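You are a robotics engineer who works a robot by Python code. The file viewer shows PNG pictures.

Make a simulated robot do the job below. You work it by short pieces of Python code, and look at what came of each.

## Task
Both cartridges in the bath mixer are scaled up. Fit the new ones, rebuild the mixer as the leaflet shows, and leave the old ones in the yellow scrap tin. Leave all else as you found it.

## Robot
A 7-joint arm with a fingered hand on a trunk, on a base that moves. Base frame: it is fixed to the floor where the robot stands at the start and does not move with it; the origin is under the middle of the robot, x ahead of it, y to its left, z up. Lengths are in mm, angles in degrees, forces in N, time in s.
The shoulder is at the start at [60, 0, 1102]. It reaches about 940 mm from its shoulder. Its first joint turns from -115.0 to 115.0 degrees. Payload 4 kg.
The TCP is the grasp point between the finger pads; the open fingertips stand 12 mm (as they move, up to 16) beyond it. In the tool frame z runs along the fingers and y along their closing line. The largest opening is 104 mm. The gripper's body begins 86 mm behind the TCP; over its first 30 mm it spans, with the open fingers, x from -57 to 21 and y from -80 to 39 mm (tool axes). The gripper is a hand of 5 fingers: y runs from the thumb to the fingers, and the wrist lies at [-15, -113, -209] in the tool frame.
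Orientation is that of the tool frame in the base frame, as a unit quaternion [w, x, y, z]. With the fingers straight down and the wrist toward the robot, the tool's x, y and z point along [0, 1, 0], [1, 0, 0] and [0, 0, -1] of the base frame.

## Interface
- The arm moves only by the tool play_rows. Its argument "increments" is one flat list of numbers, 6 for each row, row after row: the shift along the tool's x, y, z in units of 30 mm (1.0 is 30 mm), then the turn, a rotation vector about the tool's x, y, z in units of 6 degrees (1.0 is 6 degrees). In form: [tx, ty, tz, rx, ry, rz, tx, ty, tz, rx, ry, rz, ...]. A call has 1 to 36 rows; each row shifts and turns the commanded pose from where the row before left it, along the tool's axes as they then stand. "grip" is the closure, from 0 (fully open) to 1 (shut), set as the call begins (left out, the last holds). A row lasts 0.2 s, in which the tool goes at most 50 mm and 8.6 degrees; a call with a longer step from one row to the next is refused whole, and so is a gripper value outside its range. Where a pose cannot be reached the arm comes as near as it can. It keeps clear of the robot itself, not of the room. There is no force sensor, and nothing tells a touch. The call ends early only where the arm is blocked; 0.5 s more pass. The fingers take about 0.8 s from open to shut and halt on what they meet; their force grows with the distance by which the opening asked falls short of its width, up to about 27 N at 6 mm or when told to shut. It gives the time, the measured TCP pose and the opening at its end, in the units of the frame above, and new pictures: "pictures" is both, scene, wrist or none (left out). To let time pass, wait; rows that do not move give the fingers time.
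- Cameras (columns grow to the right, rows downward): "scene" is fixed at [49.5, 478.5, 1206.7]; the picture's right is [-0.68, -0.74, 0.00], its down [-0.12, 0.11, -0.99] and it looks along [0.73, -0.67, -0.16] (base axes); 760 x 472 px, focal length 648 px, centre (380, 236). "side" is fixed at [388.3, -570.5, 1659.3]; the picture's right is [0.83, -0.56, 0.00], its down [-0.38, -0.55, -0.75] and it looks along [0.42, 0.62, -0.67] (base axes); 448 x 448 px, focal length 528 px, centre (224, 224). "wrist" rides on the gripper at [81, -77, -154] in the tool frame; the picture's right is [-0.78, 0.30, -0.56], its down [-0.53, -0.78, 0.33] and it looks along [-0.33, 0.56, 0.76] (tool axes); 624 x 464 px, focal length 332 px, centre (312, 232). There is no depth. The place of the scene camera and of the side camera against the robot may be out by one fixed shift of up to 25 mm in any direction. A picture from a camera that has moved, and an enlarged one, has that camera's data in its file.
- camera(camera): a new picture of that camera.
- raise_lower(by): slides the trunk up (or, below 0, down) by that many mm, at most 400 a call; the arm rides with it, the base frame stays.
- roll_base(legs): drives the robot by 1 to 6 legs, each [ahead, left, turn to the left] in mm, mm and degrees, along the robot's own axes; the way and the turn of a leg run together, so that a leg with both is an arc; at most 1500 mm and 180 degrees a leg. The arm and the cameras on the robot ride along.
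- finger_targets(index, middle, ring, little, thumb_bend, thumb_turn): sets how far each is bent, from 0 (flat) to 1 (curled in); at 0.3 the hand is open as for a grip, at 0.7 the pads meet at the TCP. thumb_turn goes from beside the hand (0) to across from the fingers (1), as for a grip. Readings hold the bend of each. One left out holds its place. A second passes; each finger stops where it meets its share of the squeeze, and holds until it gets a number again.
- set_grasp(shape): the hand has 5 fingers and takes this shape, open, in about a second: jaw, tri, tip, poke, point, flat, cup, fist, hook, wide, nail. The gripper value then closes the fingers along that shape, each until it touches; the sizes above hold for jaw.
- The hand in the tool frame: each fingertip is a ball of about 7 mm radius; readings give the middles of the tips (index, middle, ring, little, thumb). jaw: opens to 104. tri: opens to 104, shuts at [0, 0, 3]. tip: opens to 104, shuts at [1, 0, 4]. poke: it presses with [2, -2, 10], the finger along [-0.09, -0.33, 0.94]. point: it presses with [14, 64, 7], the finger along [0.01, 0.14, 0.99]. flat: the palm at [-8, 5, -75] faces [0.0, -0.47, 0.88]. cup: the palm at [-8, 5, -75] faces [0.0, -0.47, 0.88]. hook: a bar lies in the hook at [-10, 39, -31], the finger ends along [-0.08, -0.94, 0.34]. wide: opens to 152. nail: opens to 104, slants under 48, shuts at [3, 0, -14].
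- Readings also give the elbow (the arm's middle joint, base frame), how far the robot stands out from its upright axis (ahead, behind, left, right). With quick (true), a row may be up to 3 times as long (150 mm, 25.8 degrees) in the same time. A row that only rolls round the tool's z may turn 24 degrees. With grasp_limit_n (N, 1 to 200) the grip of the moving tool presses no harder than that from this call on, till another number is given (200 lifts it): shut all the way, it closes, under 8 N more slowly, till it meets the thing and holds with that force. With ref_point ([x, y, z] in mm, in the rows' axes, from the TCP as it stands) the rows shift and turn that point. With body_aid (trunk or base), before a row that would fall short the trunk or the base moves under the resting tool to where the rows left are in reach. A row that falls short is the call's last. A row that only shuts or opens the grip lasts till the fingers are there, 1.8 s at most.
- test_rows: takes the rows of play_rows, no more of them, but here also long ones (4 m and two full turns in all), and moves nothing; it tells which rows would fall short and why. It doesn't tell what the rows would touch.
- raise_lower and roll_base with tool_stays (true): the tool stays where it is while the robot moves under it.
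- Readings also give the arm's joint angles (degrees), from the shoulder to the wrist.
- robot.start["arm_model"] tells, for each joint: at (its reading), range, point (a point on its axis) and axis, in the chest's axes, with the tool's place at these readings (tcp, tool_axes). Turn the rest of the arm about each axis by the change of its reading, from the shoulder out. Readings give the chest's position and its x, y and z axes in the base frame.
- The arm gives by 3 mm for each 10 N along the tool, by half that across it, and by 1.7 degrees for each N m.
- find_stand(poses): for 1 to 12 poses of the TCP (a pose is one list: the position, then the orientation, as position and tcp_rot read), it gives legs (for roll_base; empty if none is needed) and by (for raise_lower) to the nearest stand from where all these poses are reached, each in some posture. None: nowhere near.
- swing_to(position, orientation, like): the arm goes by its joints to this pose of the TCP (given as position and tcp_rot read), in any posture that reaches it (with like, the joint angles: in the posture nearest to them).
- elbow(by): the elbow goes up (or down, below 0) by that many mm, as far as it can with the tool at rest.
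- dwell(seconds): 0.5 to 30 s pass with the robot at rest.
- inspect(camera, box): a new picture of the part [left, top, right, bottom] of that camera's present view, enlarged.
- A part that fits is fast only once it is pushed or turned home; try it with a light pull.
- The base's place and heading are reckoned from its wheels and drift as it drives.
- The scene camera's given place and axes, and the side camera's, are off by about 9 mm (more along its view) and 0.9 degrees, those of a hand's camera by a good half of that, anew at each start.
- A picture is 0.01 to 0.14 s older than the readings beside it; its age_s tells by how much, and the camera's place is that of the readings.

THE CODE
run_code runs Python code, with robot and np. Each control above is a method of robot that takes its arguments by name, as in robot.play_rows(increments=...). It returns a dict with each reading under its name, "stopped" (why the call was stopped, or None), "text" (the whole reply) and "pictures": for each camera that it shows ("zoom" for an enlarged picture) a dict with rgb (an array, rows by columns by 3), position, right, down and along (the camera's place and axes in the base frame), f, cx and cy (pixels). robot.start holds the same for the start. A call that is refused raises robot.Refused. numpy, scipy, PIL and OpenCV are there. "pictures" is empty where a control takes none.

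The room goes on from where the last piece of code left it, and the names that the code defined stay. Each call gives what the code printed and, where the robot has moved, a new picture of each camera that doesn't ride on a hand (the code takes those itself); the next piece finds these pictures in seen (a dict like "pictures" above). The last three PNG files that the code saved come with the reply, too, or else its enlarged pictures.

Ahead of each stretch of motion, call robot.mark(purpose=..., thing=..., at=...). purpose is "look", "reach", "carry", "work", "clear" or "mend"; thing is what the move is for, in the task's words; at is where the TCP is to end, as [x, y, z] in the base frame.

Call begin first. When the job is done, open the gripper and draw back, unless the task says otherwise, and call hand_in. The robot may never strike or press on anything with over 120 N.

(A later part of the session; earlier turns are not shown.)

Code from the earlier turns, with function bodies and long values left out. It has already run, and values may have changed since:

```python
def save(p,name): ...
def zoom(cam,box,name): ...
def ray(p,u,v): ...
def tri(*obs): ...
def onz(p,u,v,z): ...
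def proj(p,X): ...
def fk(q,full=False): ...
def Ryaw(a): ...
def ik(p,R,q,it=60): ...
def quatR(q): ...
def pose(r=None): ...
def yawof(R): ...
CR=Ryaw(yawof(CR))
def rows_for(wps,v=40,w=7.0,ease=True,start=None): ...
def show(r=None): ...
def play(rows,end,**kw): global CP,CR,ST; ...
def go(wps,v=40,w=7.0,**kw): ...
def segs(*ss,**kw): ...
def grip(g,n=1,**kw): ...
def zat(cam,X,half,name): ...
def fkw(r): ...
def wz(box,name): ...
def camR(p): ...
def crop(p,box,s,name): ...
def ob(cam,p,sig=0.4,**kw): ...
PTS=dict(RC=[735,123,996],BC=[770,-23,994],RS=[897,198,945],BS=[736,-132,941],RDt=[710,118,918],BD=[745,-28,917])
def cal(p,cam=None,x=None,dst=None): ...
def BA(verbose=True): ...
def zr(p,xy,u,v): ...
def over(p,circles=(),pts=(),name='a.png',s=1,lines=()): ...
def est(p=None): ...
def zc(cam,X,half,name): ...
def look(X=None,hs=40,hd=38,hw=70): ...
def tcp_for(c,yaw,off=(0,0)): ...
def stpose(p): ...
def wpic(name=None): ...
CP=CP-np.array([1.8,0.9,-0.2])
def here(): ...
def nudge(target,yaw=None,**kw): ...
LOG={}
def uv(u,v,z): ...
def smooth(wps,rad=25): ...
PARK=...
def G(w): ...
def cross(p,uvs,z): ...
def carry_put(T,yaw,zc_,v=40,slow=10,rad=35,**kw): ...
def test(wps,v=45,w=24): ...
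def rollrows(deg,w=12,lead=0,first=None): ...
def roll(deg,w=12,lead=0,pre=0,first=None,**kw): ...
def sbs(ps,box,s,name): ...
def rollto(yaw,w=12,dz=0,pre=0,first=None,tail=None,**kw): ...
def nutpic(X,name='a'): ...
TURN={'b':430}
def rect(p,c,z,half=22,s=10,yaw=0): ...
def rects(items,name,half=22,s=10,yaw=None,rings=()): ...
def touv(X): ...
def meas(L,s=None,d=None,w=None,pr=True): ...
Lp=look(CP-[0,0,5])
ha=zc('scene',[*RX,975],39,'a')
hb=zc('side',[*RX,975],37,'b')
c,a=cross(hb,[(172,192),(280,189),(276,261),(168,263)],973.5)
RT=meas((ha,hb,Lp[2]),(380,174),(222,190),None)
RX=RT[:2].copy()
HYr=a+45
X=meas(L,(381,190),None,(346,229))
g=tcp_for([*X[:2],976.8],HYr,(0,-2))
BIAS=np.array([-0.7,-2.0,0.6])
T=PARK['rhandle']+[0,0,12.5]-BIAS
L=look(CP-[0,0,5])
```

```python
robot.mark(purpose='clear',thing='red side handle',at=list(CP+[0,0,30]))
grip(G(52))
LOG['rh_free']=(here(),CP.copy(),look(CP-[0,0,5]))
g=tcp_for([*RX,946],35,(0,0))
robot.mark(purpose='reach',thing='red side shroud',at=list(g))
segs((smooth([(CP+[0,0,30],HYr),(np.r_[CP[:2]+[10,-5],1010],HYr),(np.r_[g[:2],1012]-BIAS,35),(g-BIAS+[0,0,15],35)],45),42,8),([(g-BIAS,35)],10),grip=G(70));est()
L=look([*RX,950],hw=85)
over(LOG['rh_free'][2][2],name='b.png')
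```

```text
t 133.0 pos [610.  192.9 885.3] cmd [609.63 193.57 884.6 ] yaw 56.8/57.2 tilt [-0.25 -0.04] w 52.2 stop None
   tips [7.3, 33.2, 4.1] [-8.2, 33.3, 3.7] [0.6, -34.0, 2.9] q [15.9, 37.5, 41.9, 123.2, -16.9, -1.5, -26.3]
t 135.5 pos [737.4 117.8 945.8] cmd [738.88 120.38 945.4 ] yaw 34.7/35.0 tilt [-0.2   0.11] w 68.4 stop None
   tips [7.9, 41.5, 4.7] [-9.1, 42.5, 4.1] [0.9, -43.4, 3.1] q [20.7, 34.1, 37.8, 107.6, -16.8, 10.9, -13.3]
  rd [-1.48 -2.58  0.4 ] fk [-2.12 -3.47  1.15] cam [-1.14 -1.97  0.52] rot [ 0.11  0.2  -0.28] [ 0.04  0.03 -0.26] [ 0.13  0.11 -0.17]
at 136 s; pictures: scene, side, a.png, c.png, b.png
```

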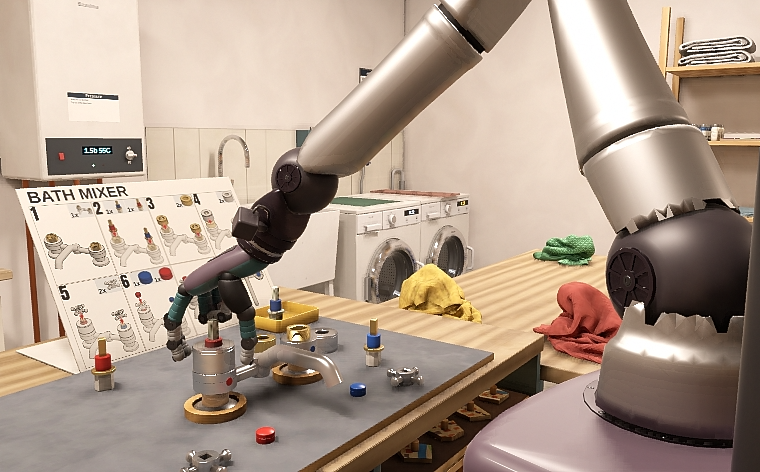

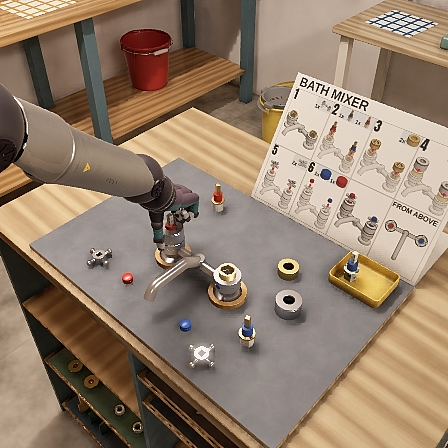

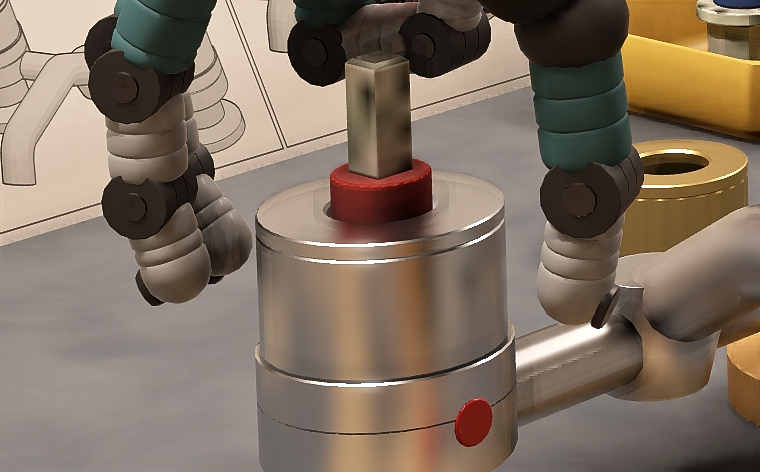

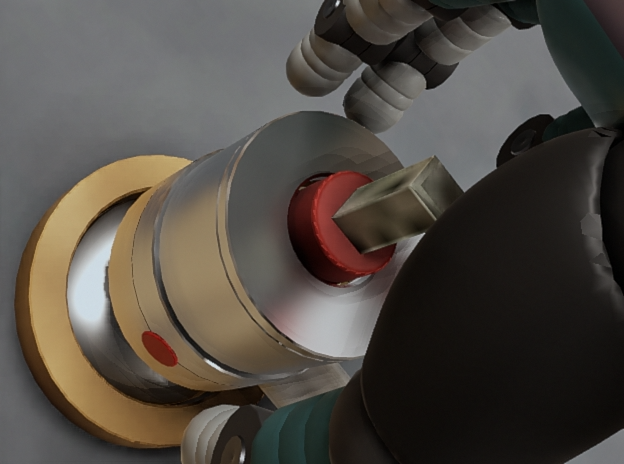

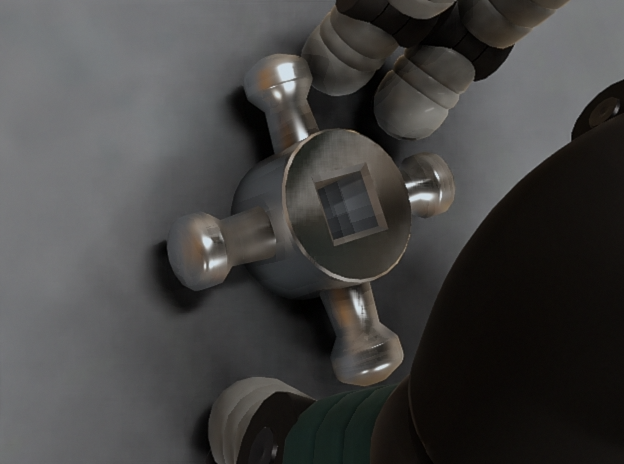

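```python
grip(1.0,grasp_limit_n=10);est()
LOG['rs_grip']=(here(),CP.copy(),look([*RX,950],hw=85))
robot.mark(purpose='work',thing='red side shroud',at=list(CP+[0,0,73]))
segs(([(CP+[0,0,30],35)],8),([(np.r_[CP[:2],1018],35)],18));est()
L=look([*RX,985],hw=85);LOG['rs_up']=(here(),CP.copy(),L)
```

```text
t 137.2 pos [737.6 117.6 945.3] cmd [738.88 120.38 945.4 ] yaw 34.7/35.0 tilt [-0.2   0.11] w 42.7 stop None
   tips [9.4, 26.8, 4.2] [-8.4, 28.3, 4.9] [0.0, -30.0, 2.9] q [20.6, 34.2, 37.7, 107.6, -16.9, 10.8, -13.3]
  rd [-1.28 -2.78 -0.1 ] fk [-2.07 -3.35  0.31] cam [-0.92 -2.23  0.16] rot [ 0.11  0.2  -0.28] [ 0.01  0.02 -0.19] [ 0.1   0.1  -0.17]
t 139.4 pos [ 739.   116.9 1019.6] cmd [ 738.88  120.38 1018.  ] yaw 34.7/35.0 tilt [-0.2   0.11] w 41.1 stop None
   tips [9.4, 26.8, 4.2] [-8.4, 28.3, 4.9] [0.7, -30.4, 2.6] q [27.7, 27.5, 46.5, 104.2, -12.1, 21.7, -15.6]
  rd [ 0.12 -3.48  1.6 ] fk [-0.7  -4.15  0.88] cam [-0.64 -3.21  1.11] rot [ 0.11  0.2  -0.28] [ 0.11 -0.03 -0.3 ] [ 0.2  -0.05 -0.29]
at 139 s; pictures: scene, side, a.png, b.png, c.png
```

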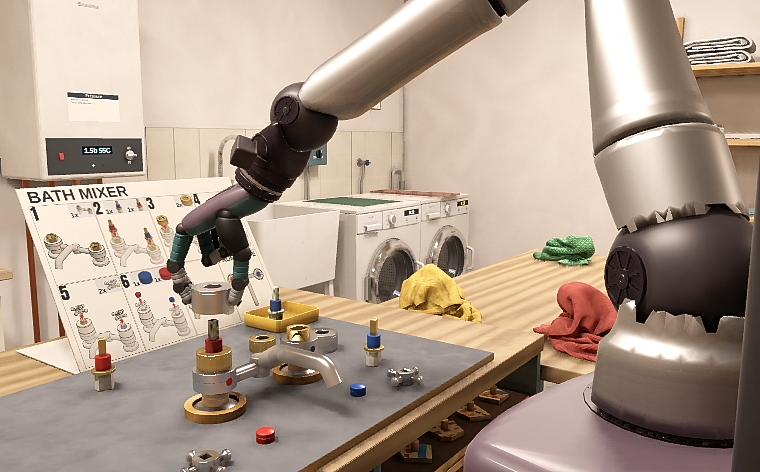

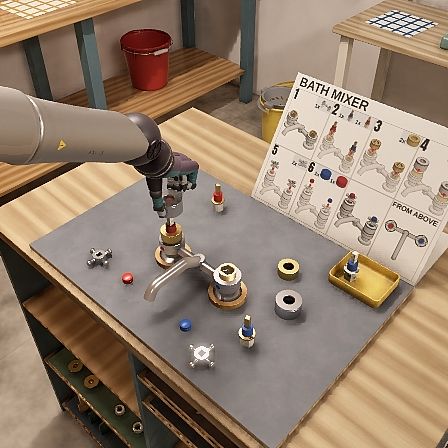

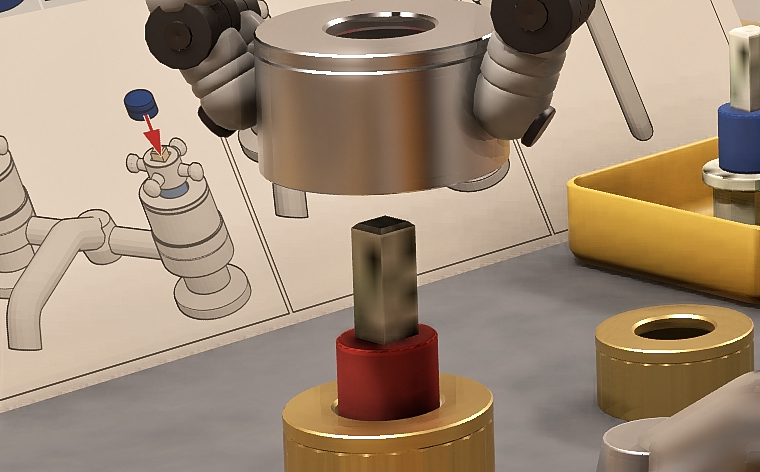

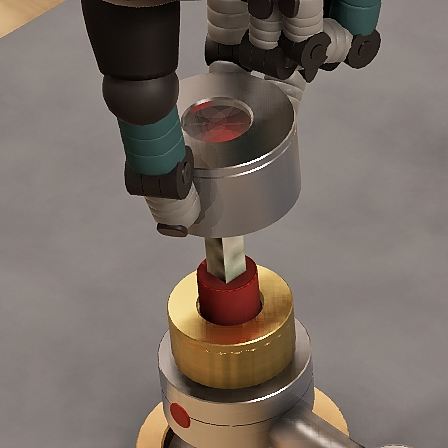

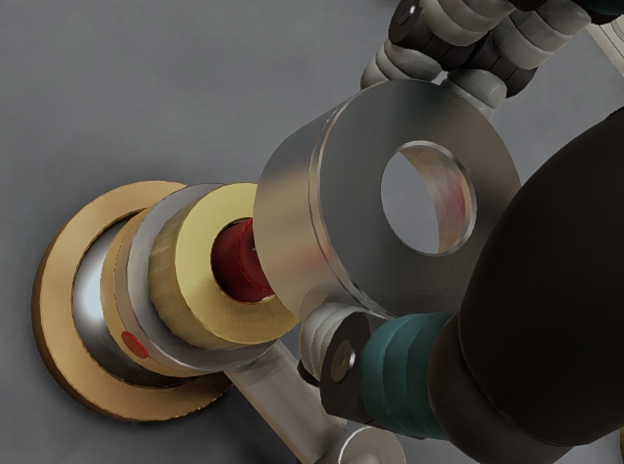

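```python
BIAS=np.array([-0.9,-2.2,0.6])
T=PARK['rshroud']+[0,0,18.3]-BIAS
robot.mark(purpose='carry',thing='red side shroud',at=list(T))
carry_put(T,-10,CP[2]);est()
L=look(CP-[0,0,5],hw=85);LOG['rs_put']=(here(),CP.copy(),L)
```

```text
t 142.6 pos [692.6 237.4 890.7] cmd [692.14 237.92 890.4 ] yaw -10.1/-10.0 tilt [-0.25 -0.06] w 41.4 stop None
   tips [8.5, 26.2, 4.4] [-8.4, 28.3, 4.9] [-0.4, -29.4, 3.4] q [-50.6, 38.4, -14.9, 105.3, -56.6, 22.3, 101.3]
  rd [ 0.46 -0.52  0.3 ] fk [-0.26 -1.67 -0.81] cam [0.19 0.36 0.51] rot [-0.06  0.25 -0.14] [-0.05  0.29 -0.06] [-0.08  0.3  -0.18]
at 143 s; pictures: scene, side, a.png, b.png, c.png
```

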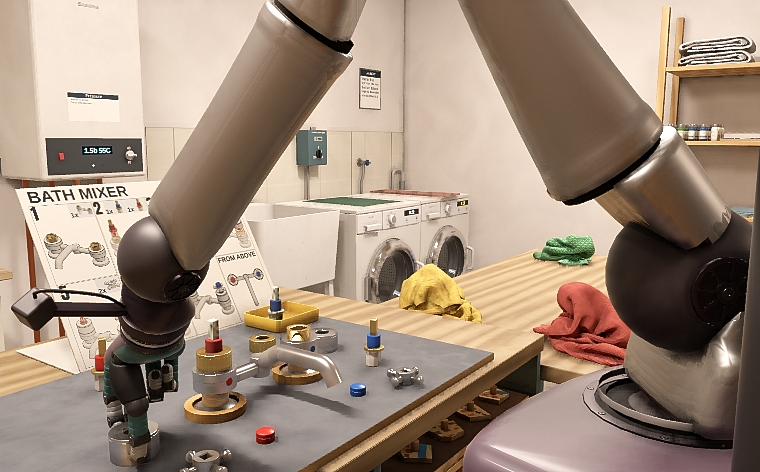

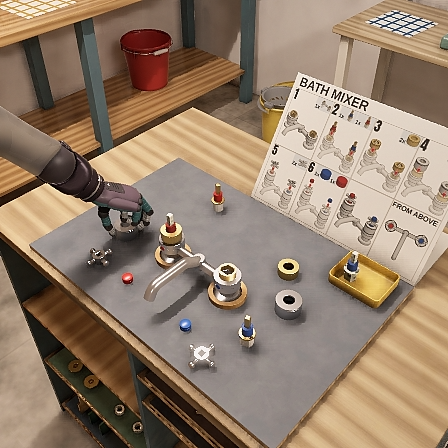

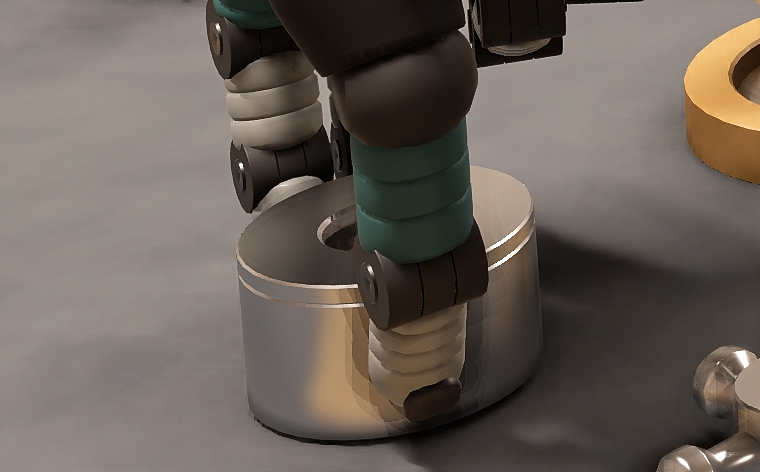

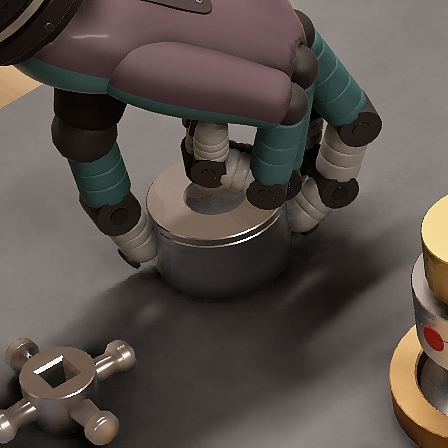

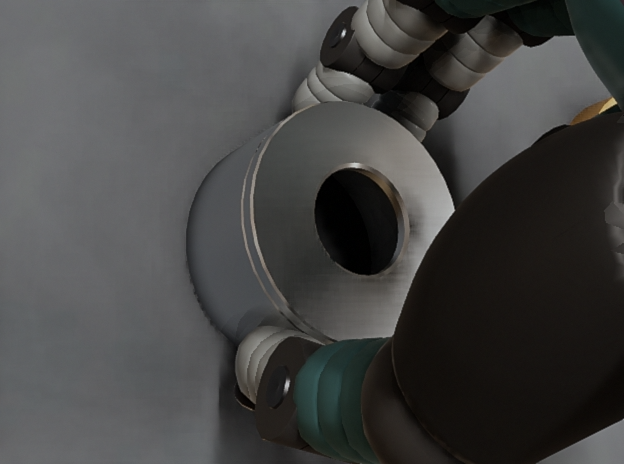

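```python
robot.mark(purpose='clear',thing='red side shroud',at=list(CP+[0,0,40]))
grip(G(63))
LOG['rs_free']=(here(),CP.copy(),look(CP-[0,0,5],hw=85))
g=np.r_[RX,944.0]
robot.mark(purpose='reach',thing='red side nut',at=list(g))
wp=smooth([(CP+[0,0,35],-10),(np.r_[CP[:2],1020],-25),(np.r_[g[:2],1040]-BIAS,-90)],45)
rows,end=rows_for([(a,Ryaw(b)) for a,b in wp],42,8.4)
print(robot.test_rows(increments=[float(x) for row in rows for x in row])['text'])
play(rows,end);est()
L=look([*RX,985],hw=85)
```

```text
t 144.3 pos [692.6 237.3 890.7] cmd [692.14 237.92 890.4 ] yaw -10.1/-10.0 tilt [-0.25 -0.06] w 62.6 stop None
   tips [8.6, 39.2, 4.2] [-9.5, 39.0, 4.4] [-0.3, -40.0, 2.2] q [-50.6, 38.4, -14.9, 105.3, -56.6, 22.3, 101.3]
every row is in reach
fingertips at the last pose, as now bent (base frame): [[747.0, 80.0, 1036.0], [729.0, 80.0, 1036.0], [713.0, 126.0, 1096.0], [701.0, 127.0, 1102.0], [738.0, 159.0, 1037.0]]
t 147.2 pos [ 737.5  118.9 1040.9] cmd [ 739.08  120.58 1039.4 ] yaw -90.2/-90.0 tilt [0.   0.23] w 62.6 stop None
   tips [8.6, 39.2, 4.2] [-9.5, 39.0, 4.4] [-0.3, -40.0, 2.2] q [-40.7, 38.8, -19.9, 74.0, -21.1, 84.9, 118.3]
  rd [-1.58 -1.68  1.5 ] fk [-2.18 -1.6   0.69] cam [-3.6  -1.54  0.07] rot [ 0.23  0.   -0.23] [ 0.22 -0.06 -0.13] [ 0.11  0.   -0.16]
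at 147 s; pictures: scene, side, a.png, b.png, c.png
```

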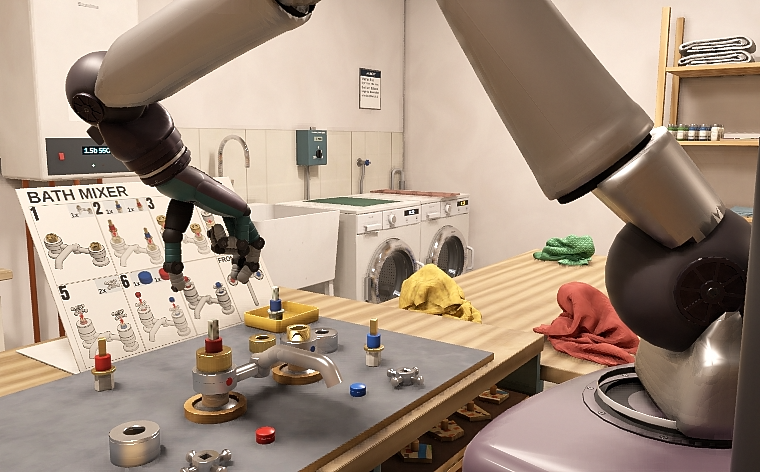

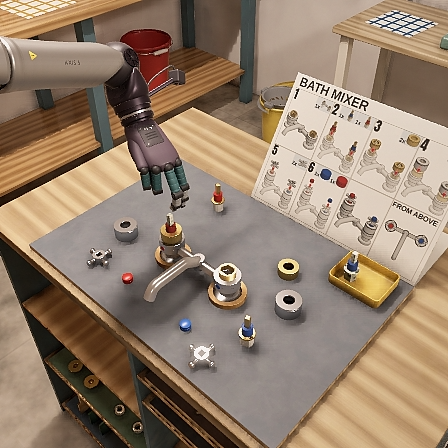

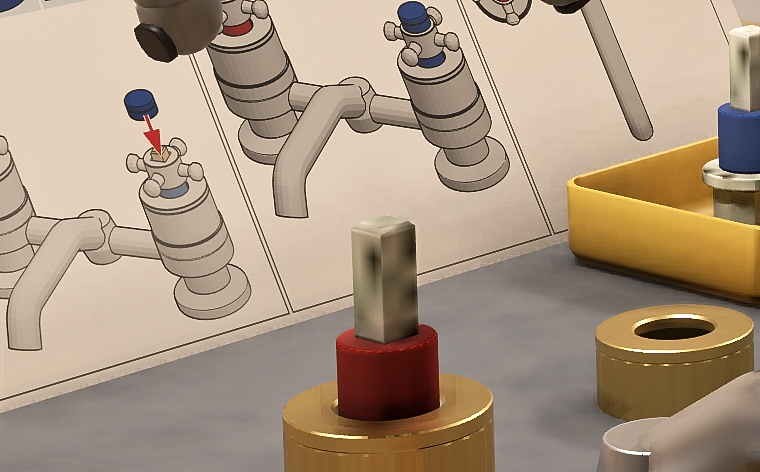

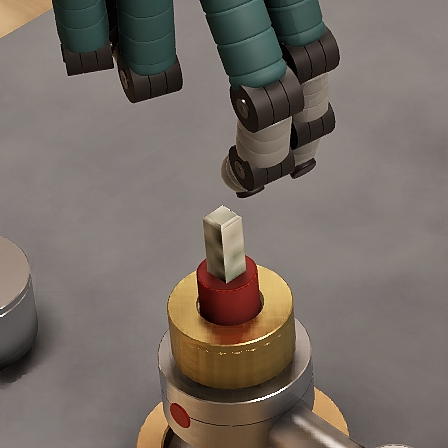

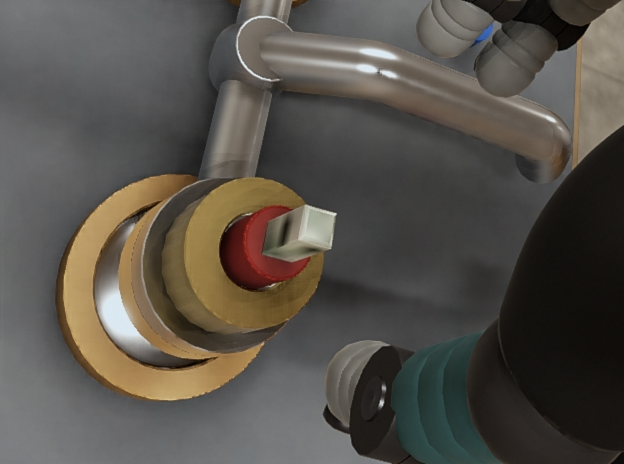

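```python
X=meas(L,(383,223),(223,215),(318,228))
PTS['RT2']=X;ob('scene',L[0],RT2=(383,223));ob('side',L[1],RT2=(223,215));ob('wrist',L[2],RT2=(318,228))
ST=robot.raise_lower(by=-80);CP=CP-[0,0,80];show();est();print(ST['chest position'])
L=look([*RX,955],hw=85)
print([zr(L[0],RX,*x) for x in[(283,266),(493,245)]])
```

```text
X [738.4  118.09 988.29] res [0.3, 0.2, 0.2] in tool [ 1.76  1.04 51.86] tcp [ 736.62  118.97 1040.15]
t 148.8 pos [737.  119.6 960. ] cmd [739.08 120.58 959.4 ] yaw -90.1/-90.0 tilt [0.   0.11] w 62.6 stop None
   tips [8.6, 39.2, 4.2] [-9.5, 39.0, 4.4] [-0.3, -40.0, 2.2] q [-39.8, 38.9, -18.7, 74.1, -21.8, 84.8, 118.8]
  rd [-2.08 -0.98  0.6 ] fk [-2.1  -1.31  0.18] cam [-2.2   0.44  1.31] rot [ 0.11  0.   -0.11] [ 0.12 -0.01 -0.22] [ 0.15  0.02 -0.2 ]
[187.8, -22.7, 1023.1]
[(np.float64(950.8), 19.5), (np.float64(952.2), -22.3)]
at 149 s; pictures: scene, side, a.png, b.png, c.png
```

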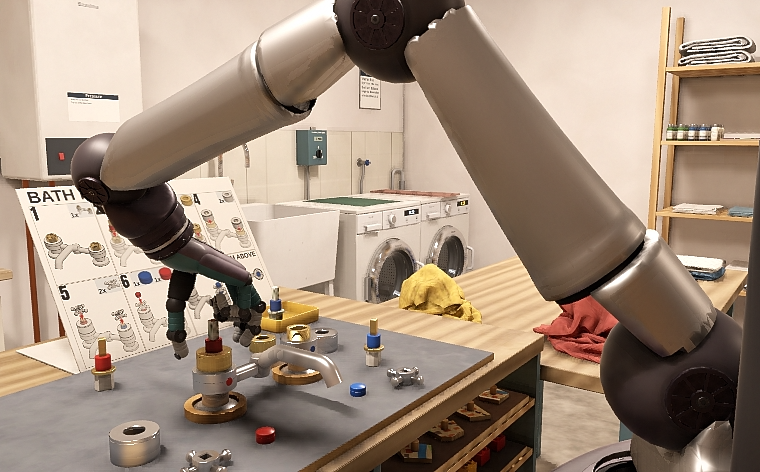

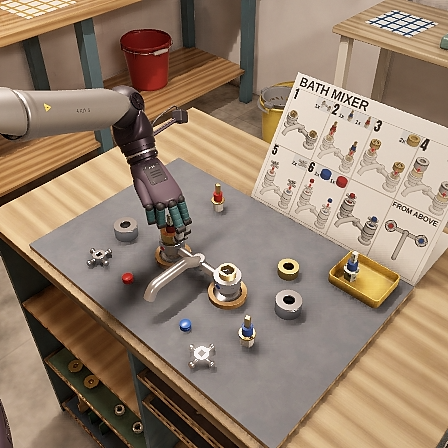

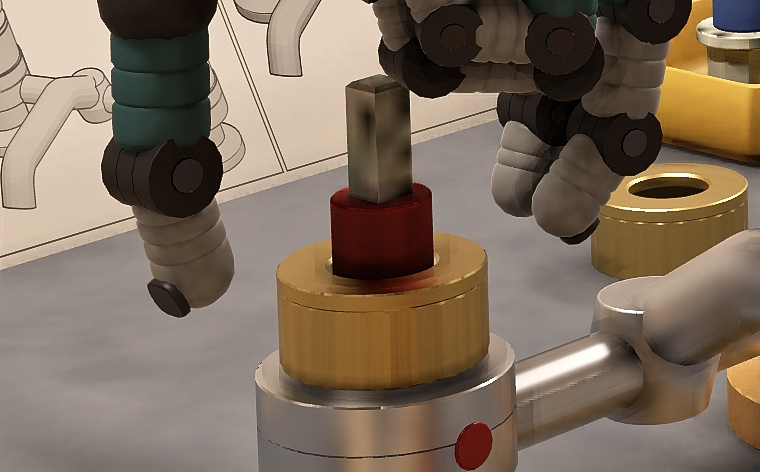

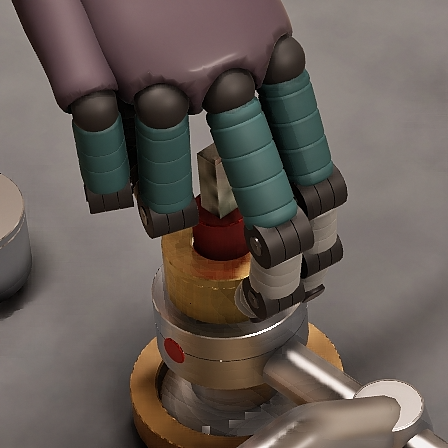

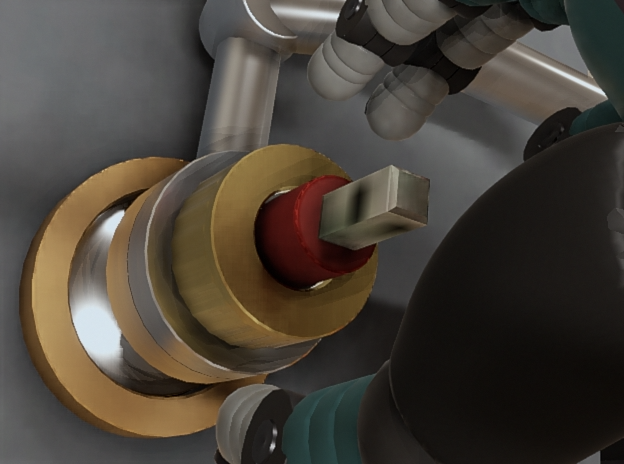

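```python
RX=np.array([738.4,118.0])
go([(np.r_[RX+[1.2,1.3],943.5],-90)],v=12);est()
r0=nutpic(RX)
robot.mark(purpose='work',thing='red side nut',at=list(CP))
grip(1.0,grasp_limit_n=22)
rollto(150,14,first=[.25,.5,.75]);est();TURN['r']=240
rollto(-90,20,pre=1,dz=1.0,grip=G(60));est()
r1=nutpic(RX)
rollto(150,14,pre=1,grip=1.0,grasp_limit_n=20);est();TURN['r']+=240
L=look([*RX,945],hw=85)
sbs([r0,r1,L[0]],(400,190,530,380),3,'b.png')
```

```text
t 149.7 pos [739.1 116.4 944.6] cmd [739.6 119.3 943.5] yaw -90.1/-90.0 tilt [0.   0.11] w 62.6 stop None
   tips [8.6, 39.2, 4.2] [-9.5, 39.0, 4.4] [-0.3, -40.0, 2.2] q [-39.6, 39.9, -18.7, 75.3, -21.6, 82.7, 119.5]
  rd [-0.5 -2.9  1.1] fk [-1.75 -2.42 -0.03] cam [-2.01 -1.14  0.8 ] rot [ 0.11  0.   -0.11] [ 0.17  0.   -0.2 ] [ 0.15  0.07 -0.25]
t 151.7 pos [738.6 116.5 944.5] cmd [739.6 119.3 943.5] yaw -90.1/-90.0 tilt [0.   0.11] w 31.0 stop None
   tips [9.1, 21.9, 4.3] [-8.0, 22.1, 3.2] [0.0, -25.9, 2.7] q [-39.7, 39.9, -18.7, 75.4, -21.6, 82.7, 119.6]
t 156.5 pos [737.6 115.9 945.6] cmd [739.6 119.3 943.5] yaw 149.6/150.0 tilt [-0.17  0.3 ] w 30.9 stop None
   tips [9.1, 21.9, 4.3] [-9.8, 23.2, 4.8] [-2.1, -24.9, 2.2] q [17.2, 64.3, 67.0, 56.2, -22.4, 103.2, -113.8]
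  rd [-2.  -3.4  2.1] fk [-1.22 -3.78  1.73] cam [-2.7  -0.1   1.47] rot [ 0.3   0.17 -0.41] [ 0.27  0.12 -0.39] [ 0.35  0.22 -0.28]
t 160.9 pos [737.8 117.2 945.9] cmd [739.6 119.3 944.5] yaw -90.2/-90.0 tilt [-0.11 -0.11] w 60.0 stop None
   tips [9.1, 37.0, 3.6] [-8.4, 36.9, 3.3] [0.4, -37.5, 3.7] q [-36.5, 39.2, -13.3, 74.8, -24.9, 84.4, 121.5]
  rd [-1.8 -2.1  1.4] fk [-1.32 -3.06  3.4 ] cam [-1.93 -0.72  1.61] rot [-0.11  0.11 -0.23] [-0.17  0.   -0.23] [-0.19  0.17 -0.12]
t 166.4 pos [738.2 118.  946.8] cmd [739.6 119.3 944.5] yaw 149.6/150.0 tilt [-0.1  -0.06] w 31.3 stop None
   tips [8.7, 22.9, 4.6] [-10.1, 23.3, 4.1] [1.6, -24.6, 2.8] q [17.6, 65.6, 70.1, 56.1, -25.1, 103.9, -112.3]
  rd [-1.4 -1.3  2.3] fk [-1.41 -2.61  3.53] cam [-1.74  0.49  2.21] rot [-0.06  0.1  -0.41] [ 0.02 -0.06 -0.26] [ 0.07 -0.03 -0.17]
at 166 s; pictures: scene, side, a.png, c.png, b.png
```

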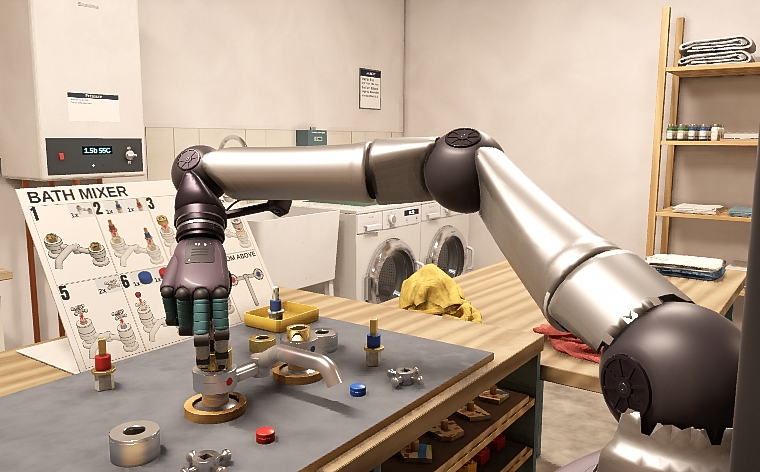

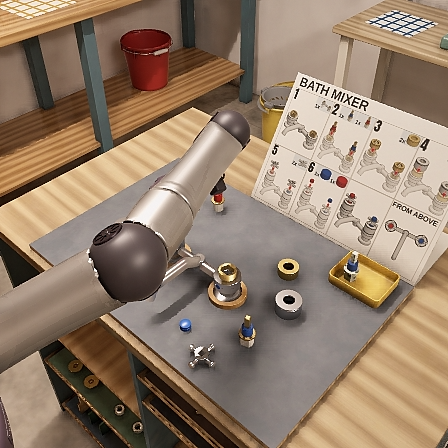

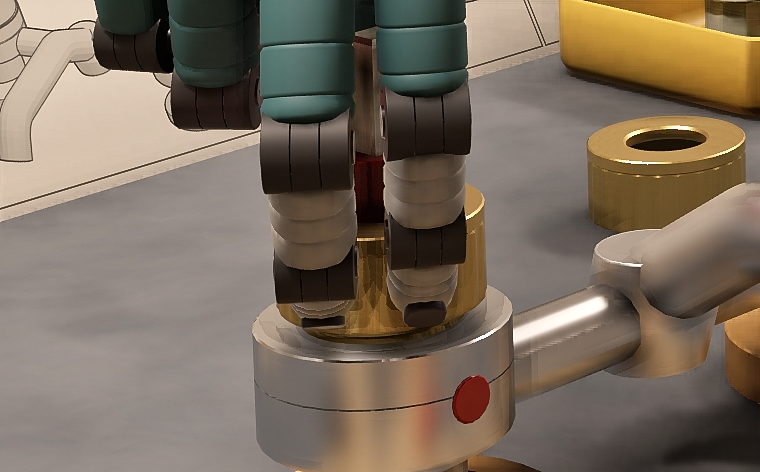

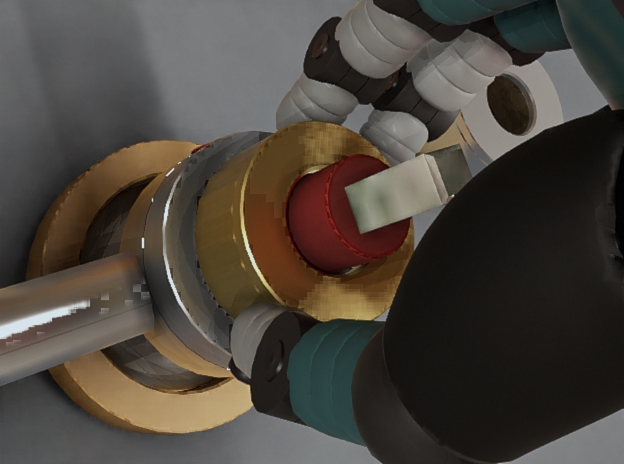

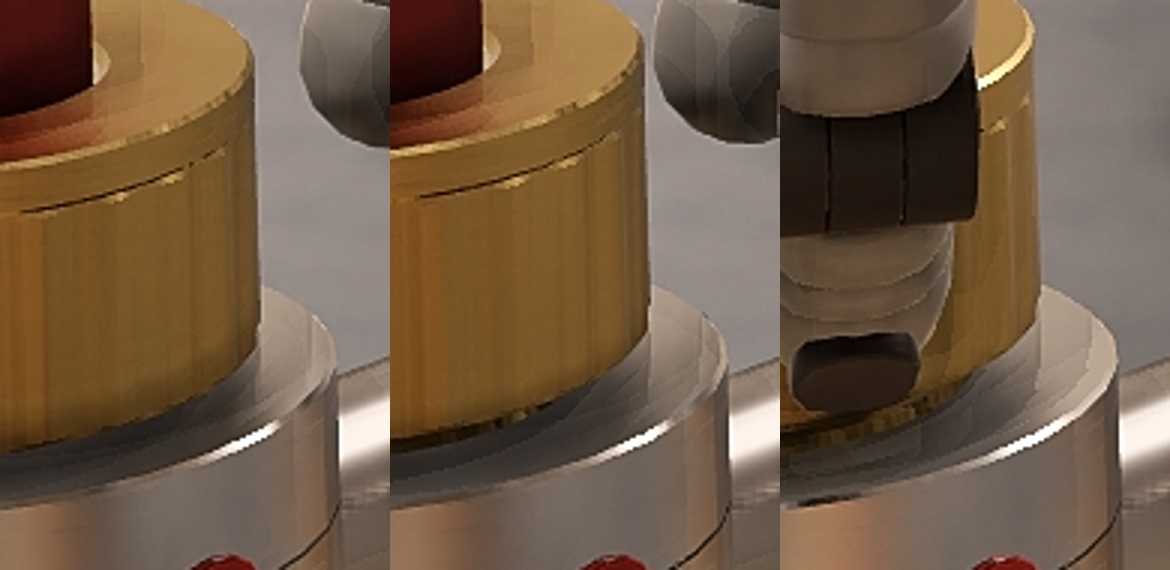

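```python
rollto(-90,20,pre=1,dz=1.0,grip=G(60))
rollto(150,14,pre=1,grip=1.0,grasp_limit_n=20);TURN['r']+=240
rollto(-90,20,pre=1,dz=1.0,grip=G(60));est()
r3=nutpic(RX)
rollto(150,14,pre=1,dz=5.5,grip=1.0,grasp_limit_n=20);est();TURN['r']+=240
L=look([*RX,945],hw=85);print(ST['elbow'])
sbs([r0,r3,L[0]],(400,170,530,380),3,'b.png')
```

```text
t 170.8 pos [738.4 117.  946.5] cmd [739.6 119.3 945.5] yaw -90.2/-90.0 tilt [ 0.11 -0.11] w 60.4 stop None
   tips [8.2, 37.2, 3.9] [-9.1, 37.5, 4.1] [-0.1, -37.5, 2.8] q [-34.0, 38.8, -9.2, 75.0, -27.2, 84.9, 123.1]
t 176.1 pos [738.7 117.8 946.8] cmd [739.6 119.3 945.5] yaw 149.6/150.0 tilt [-0.11  0.2 ] w 31.6 stop None
   tips [9.4, 22.6, 4.8] [-8.0, 23.2, 4.7] [0.5, -25.5, 3.3] q [18.3, 66.9, 72.9, 56.2, -27.1, 104.4, -111.0]
t 180.6 pos [739.7 116.7 946.7] cmd [739.6 119.3 946.5] yaw -90.2/-90.0 tilt [ 0.11 -0.11] w 60.0 stop None
   tips [8.7, 37.2, 3.8] [-8.0, 36.7, 3.3] [-0.7, -38.1, 2.5] q [-31.8, 38.5, -5.7, 74.9, -29.1, 85.6, 124.2]
  rd [ 0.1 -2.6  0.2] fk [-0.82 -1.05  2.14] cam [-2.96 -0.56  0.34] rot [-0.11 -0.11 -0.23] [-0.04 -0.22 -0.13] [-0.08 -0.11 -0.19]
t 186.1 pos [738.3 117.5 949. ] cmd [739.6 119.3 952. ] yaw 149.5/150.0 tilt [-0.45 -0.13] w 31.8 stop None
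   tips [9.1, 21.5, 5.0] [-8.7, 23.3, 3.2] [-1.5, -24.8, 2.9] q [18.2, 67.9, 75.2, 55.5, -29.0, 105.7, -109.6]
  rd [-1.3 -1.8 -3. ] fk [-1.91 -3.12 -2.41] cam [-1.5  -2.19 -4.1 ] rot [-0.13  0.45 -0.51] [-0.1   0.33 -0.49] [-0.1   0.38 -0.56]
[555.9, -126.9, 1155.6]
at 186 s; pictures: scene, side, a.png, c.png, b.png
```

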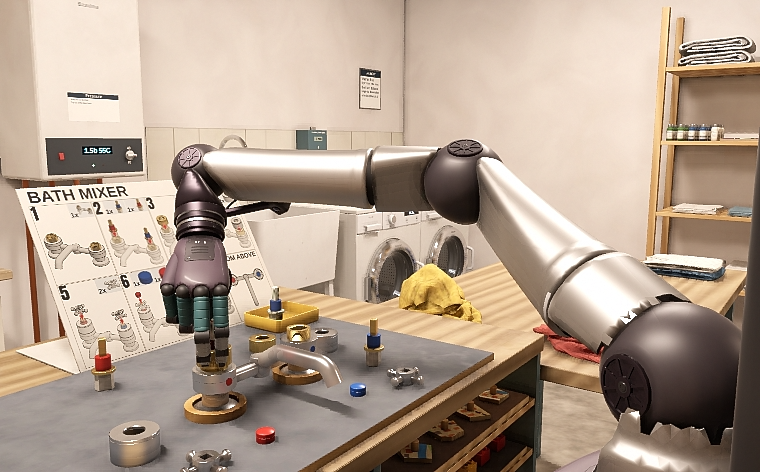

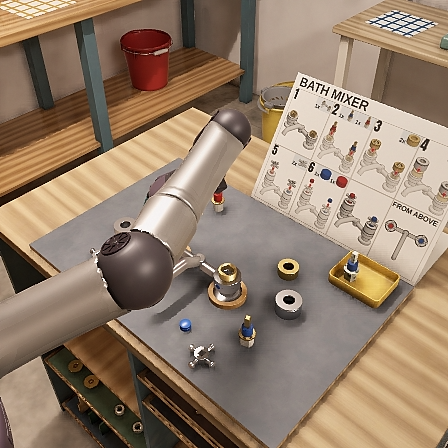

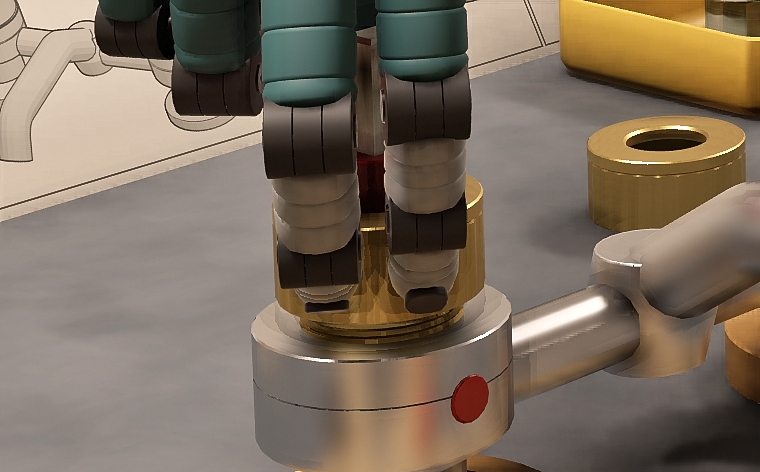

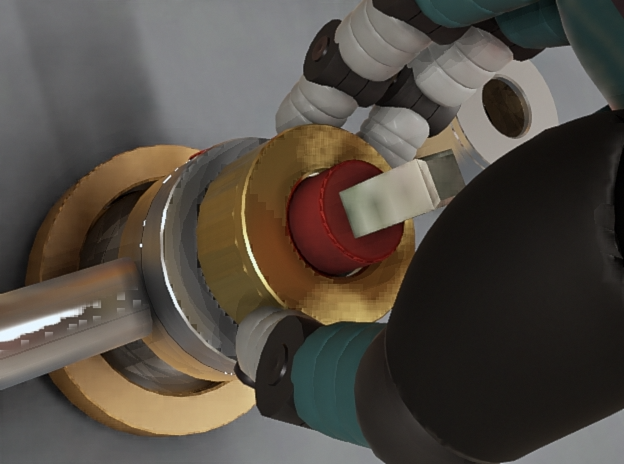

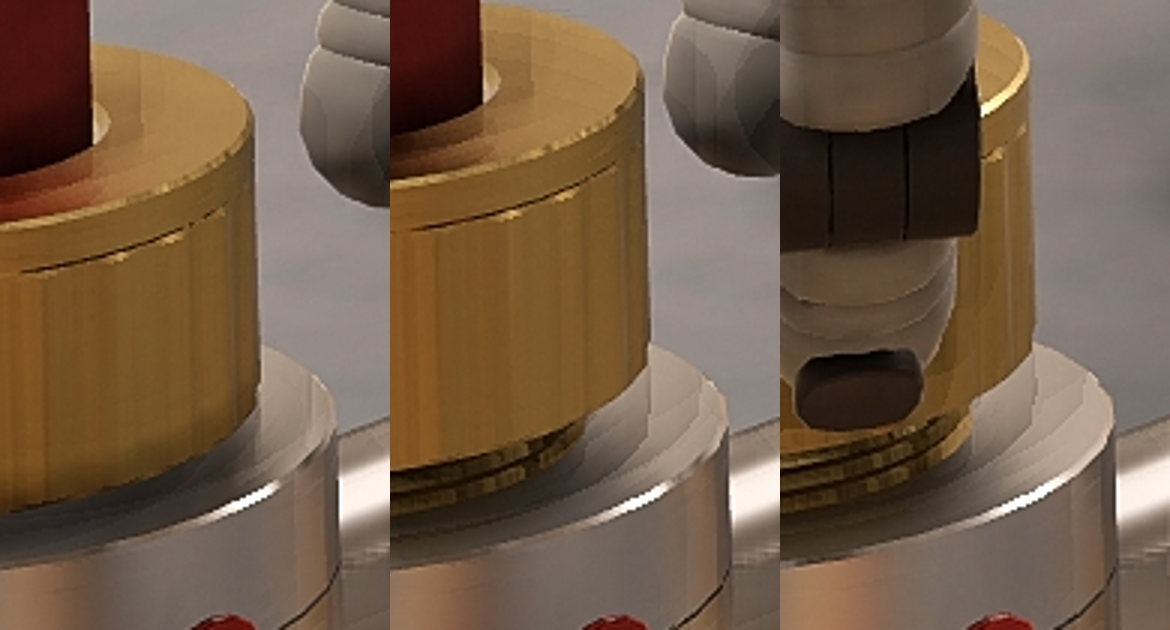

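```python
rollto(-90,20,pre=1,dz=-4.5,grip=G(60));est()
r4=nutpic(RX)
rollto(110,14,pre=1,dz=7,grip=1.0,grasp_limit_n=20);est();TURN['r']+=200
L=look([*RX,945],hw=85);print(ST['elbow'])
sbs([r0,r4,L[0]],(400,170,530,380),3,'b.png')
```

```text
t 190.7 pos [737.8 115.5 947.9] cmd [739.6 119.3 947.5] yaw -90.3/-90.0 tilt [-0.23 -0.11] w 59.9 stop None
   tips [9.1, 35.9, 4.1] [-8.3, 36.4, 4.0] [-0.1, -38.2, 3.5] q [-29.1, 38.4, -1.5, 74.6, -31.2, 87.1, 125.6]
  rd [-1.8 -3.8  0.4] fk [-2.56 -2.58  1.64] cam [-3.4  -1.35  1.67] rot [-0.11  0.23 -0.34] [-0.18  0.03 -0.56] [-0.11  0.15 -0.51]
t 195.6 pos [738.6 116.6 952.7] cmd [739.6 119.3 954.5] yaw 109.9/110.0 tilt [-0.13  0.09] w 30.7 stop None
   tips [9.3, 23.3, 3.6] [-10.1, 23.0, 4.0] [0.2, -24.6, 3.1] q [32.4, 61.8, 76.1, 73.1, -22.6, 77.4, -79.3]
  rd [-1.  -2.7 -1.8] fk [-2.71 -2.15 -1.65] cam [ 0.45 -1.5  -1.1 ] rot [ 0.09  0.13 -0.08] [0.01 0.14 0.08] [0.09 0.17 0.07]
[503.8, -191.1, 1187.3]
at 196 s; pictures: scene, side, a.png, c.png, b.png
```

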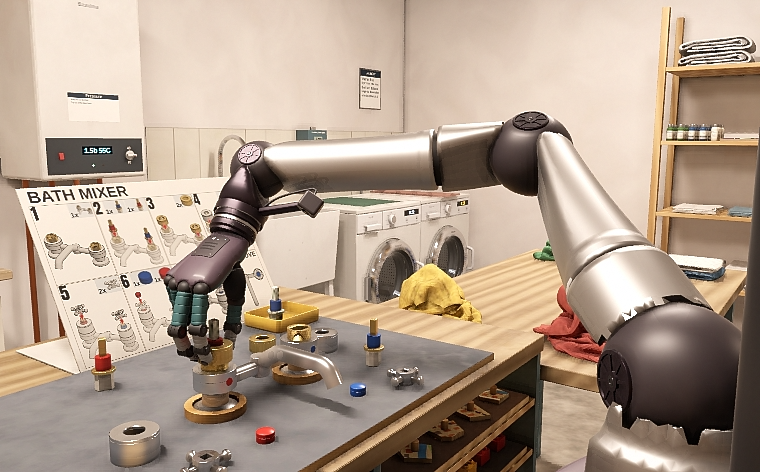

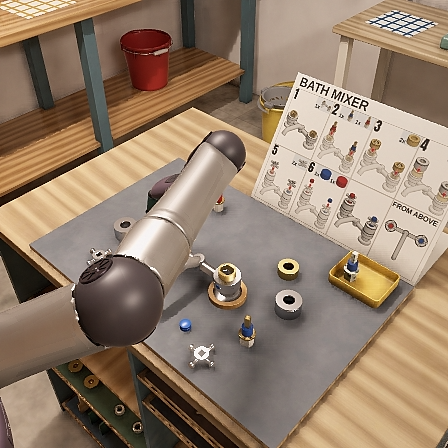

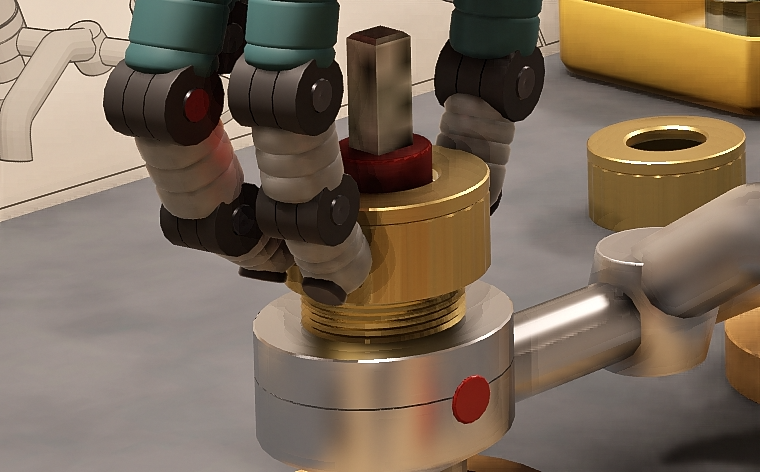

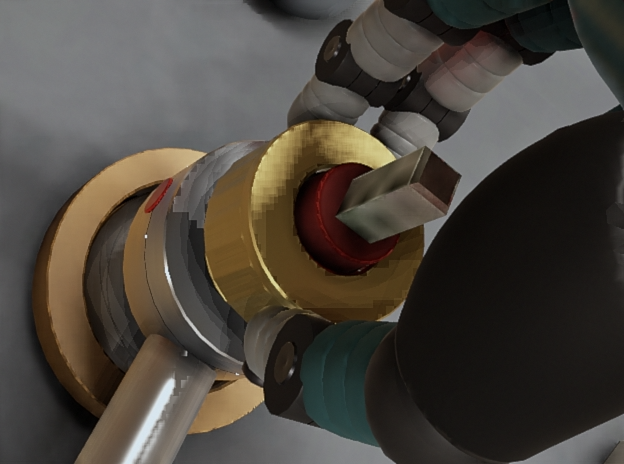

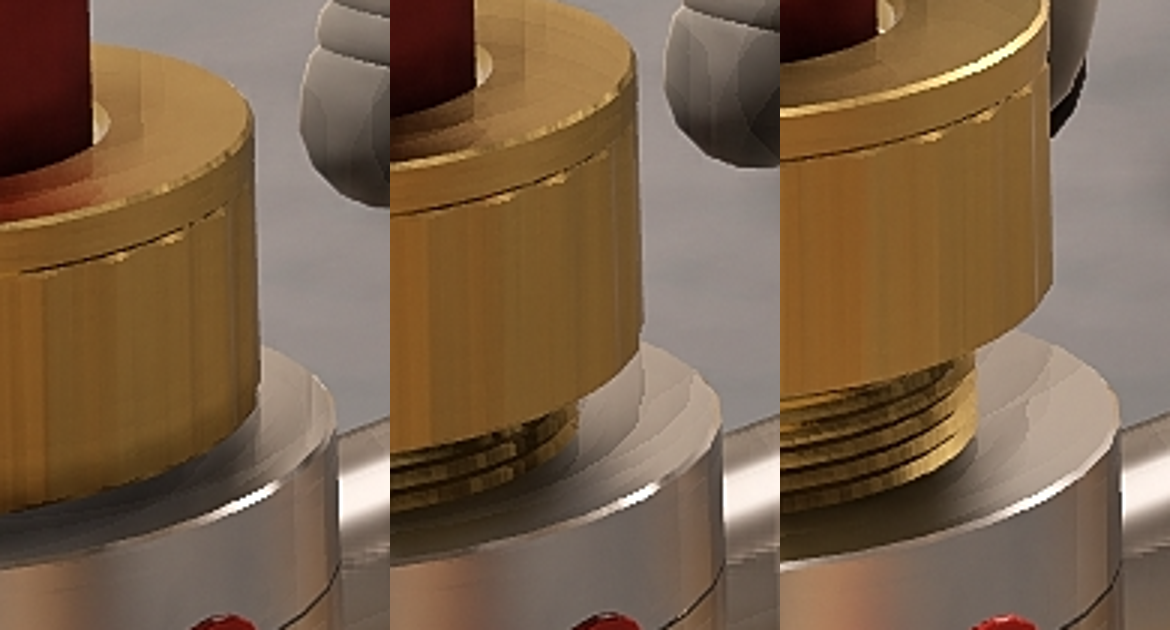

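```python
BIAS=np.array([-1.2,-2.0,0.8])
T=PARK['rnut']+[0,0,15.0]-BIAS
robot.mark(purpose='carry',thing='red side nut',at=list(T))
segs(([(CP+[0,0,22],110)],6),([(np.r_[CP[:2],1015],110)],15));est()
L=look([*RX,985],hw=85);LOG['rn_up']=(here(),CP.copy(),L)
```

```text
t 197.9 pos [ 738.9  116.9 1015.7] cmd [ 739.6  119.3 1015. ] yaw 109.6/110.0 tilt [-0.11 -0.02] w 30.3 stop None
   tips [8.3, 21.4, 3.9] [-8.8, 22.1, 3.3] [-0.6, -26.8, 2.6] q [31.5, 57.2, 78.2, 67.8, -19.5, 83.7, -77.2]
  rd [-0.7 -2.4  0.7] fk [-2.08 -3.2   0.84] cam [-0.41 -1.2   0.73] rot [-0.02  0.11 -0.42] [-0.03  0.03 -0.41] [ 0.01  0.09 -0.4 ]
at 198 s; pictures: scene, side, a.png, b.png, c.png
```

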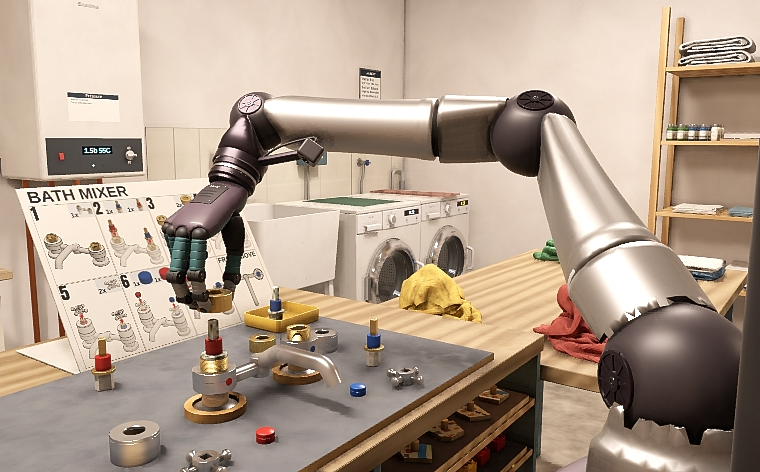

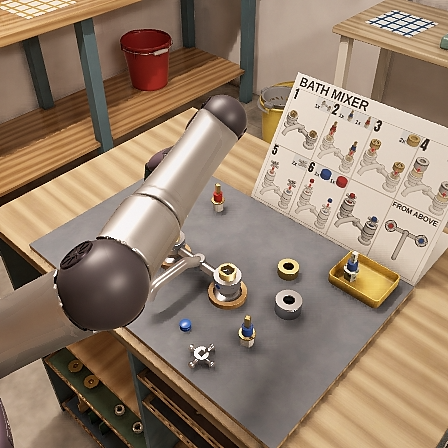

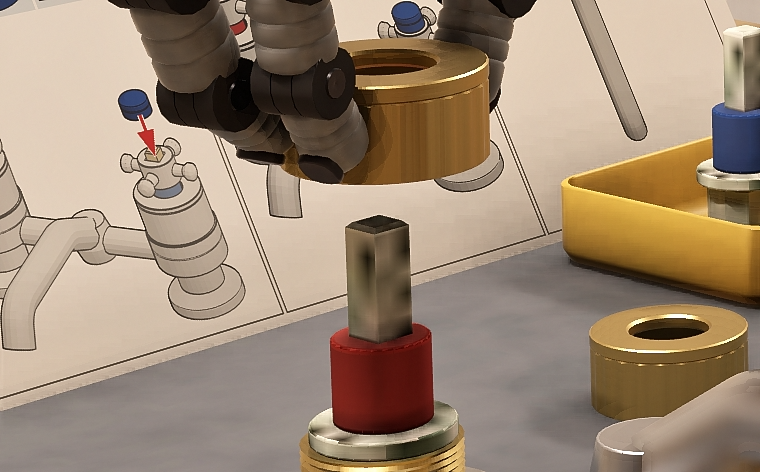

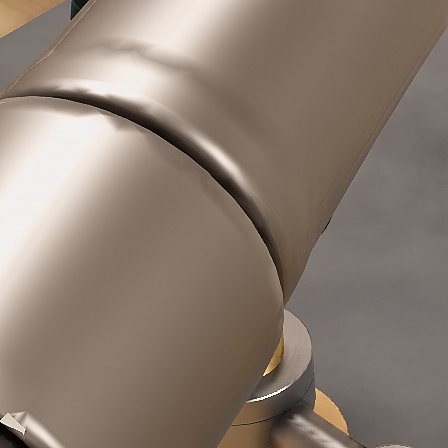

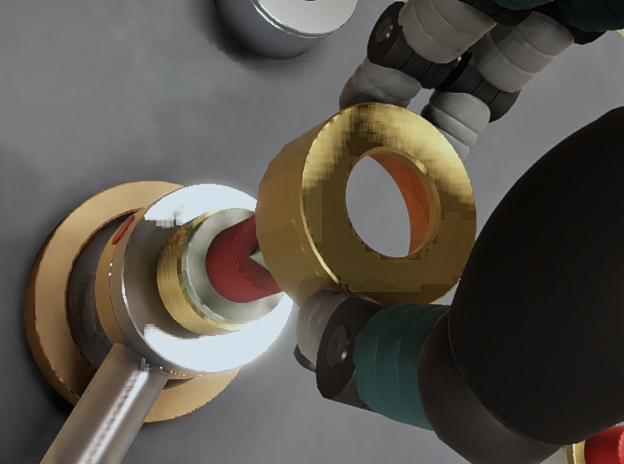

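```python
segs((smooth([(np.r_[T[:2],1012],50),(T+[0,0,10],32)],40),40,8.4),([(T,32)],5));est()
L=look(CP-[0,0,5],hw=85);LOG['rn_put']=(here(),CP.copy(),L)
```

```text
t 201.1 pos [788.1 241.  887.7] cmd [788.42 243.95 886.9 ] yaw 31.6/32.0 tilt [-0.01 -0.26] w 30.3 stop None
   tips [8.3, 21.4, 3.9] [-8.8, 22.1, 3.3] [-0.6, -26.8, 2.6] q [-2.7, 39.7, 29.6, 89.5, -35.4, 20.4, 18.1]
  rd [-0.32 -2.95  0.8 ] fk [-0.59 -2.93  0.76] cam [ 0.35 -3.91  1.02] rot [-0.26  0.01 -0.41] [-0.24 -0.11 -0.39] [-0.31  0.02 -0.4 ]
at 201 s; pictures: scene, side, a.png, b.png, c.png
```

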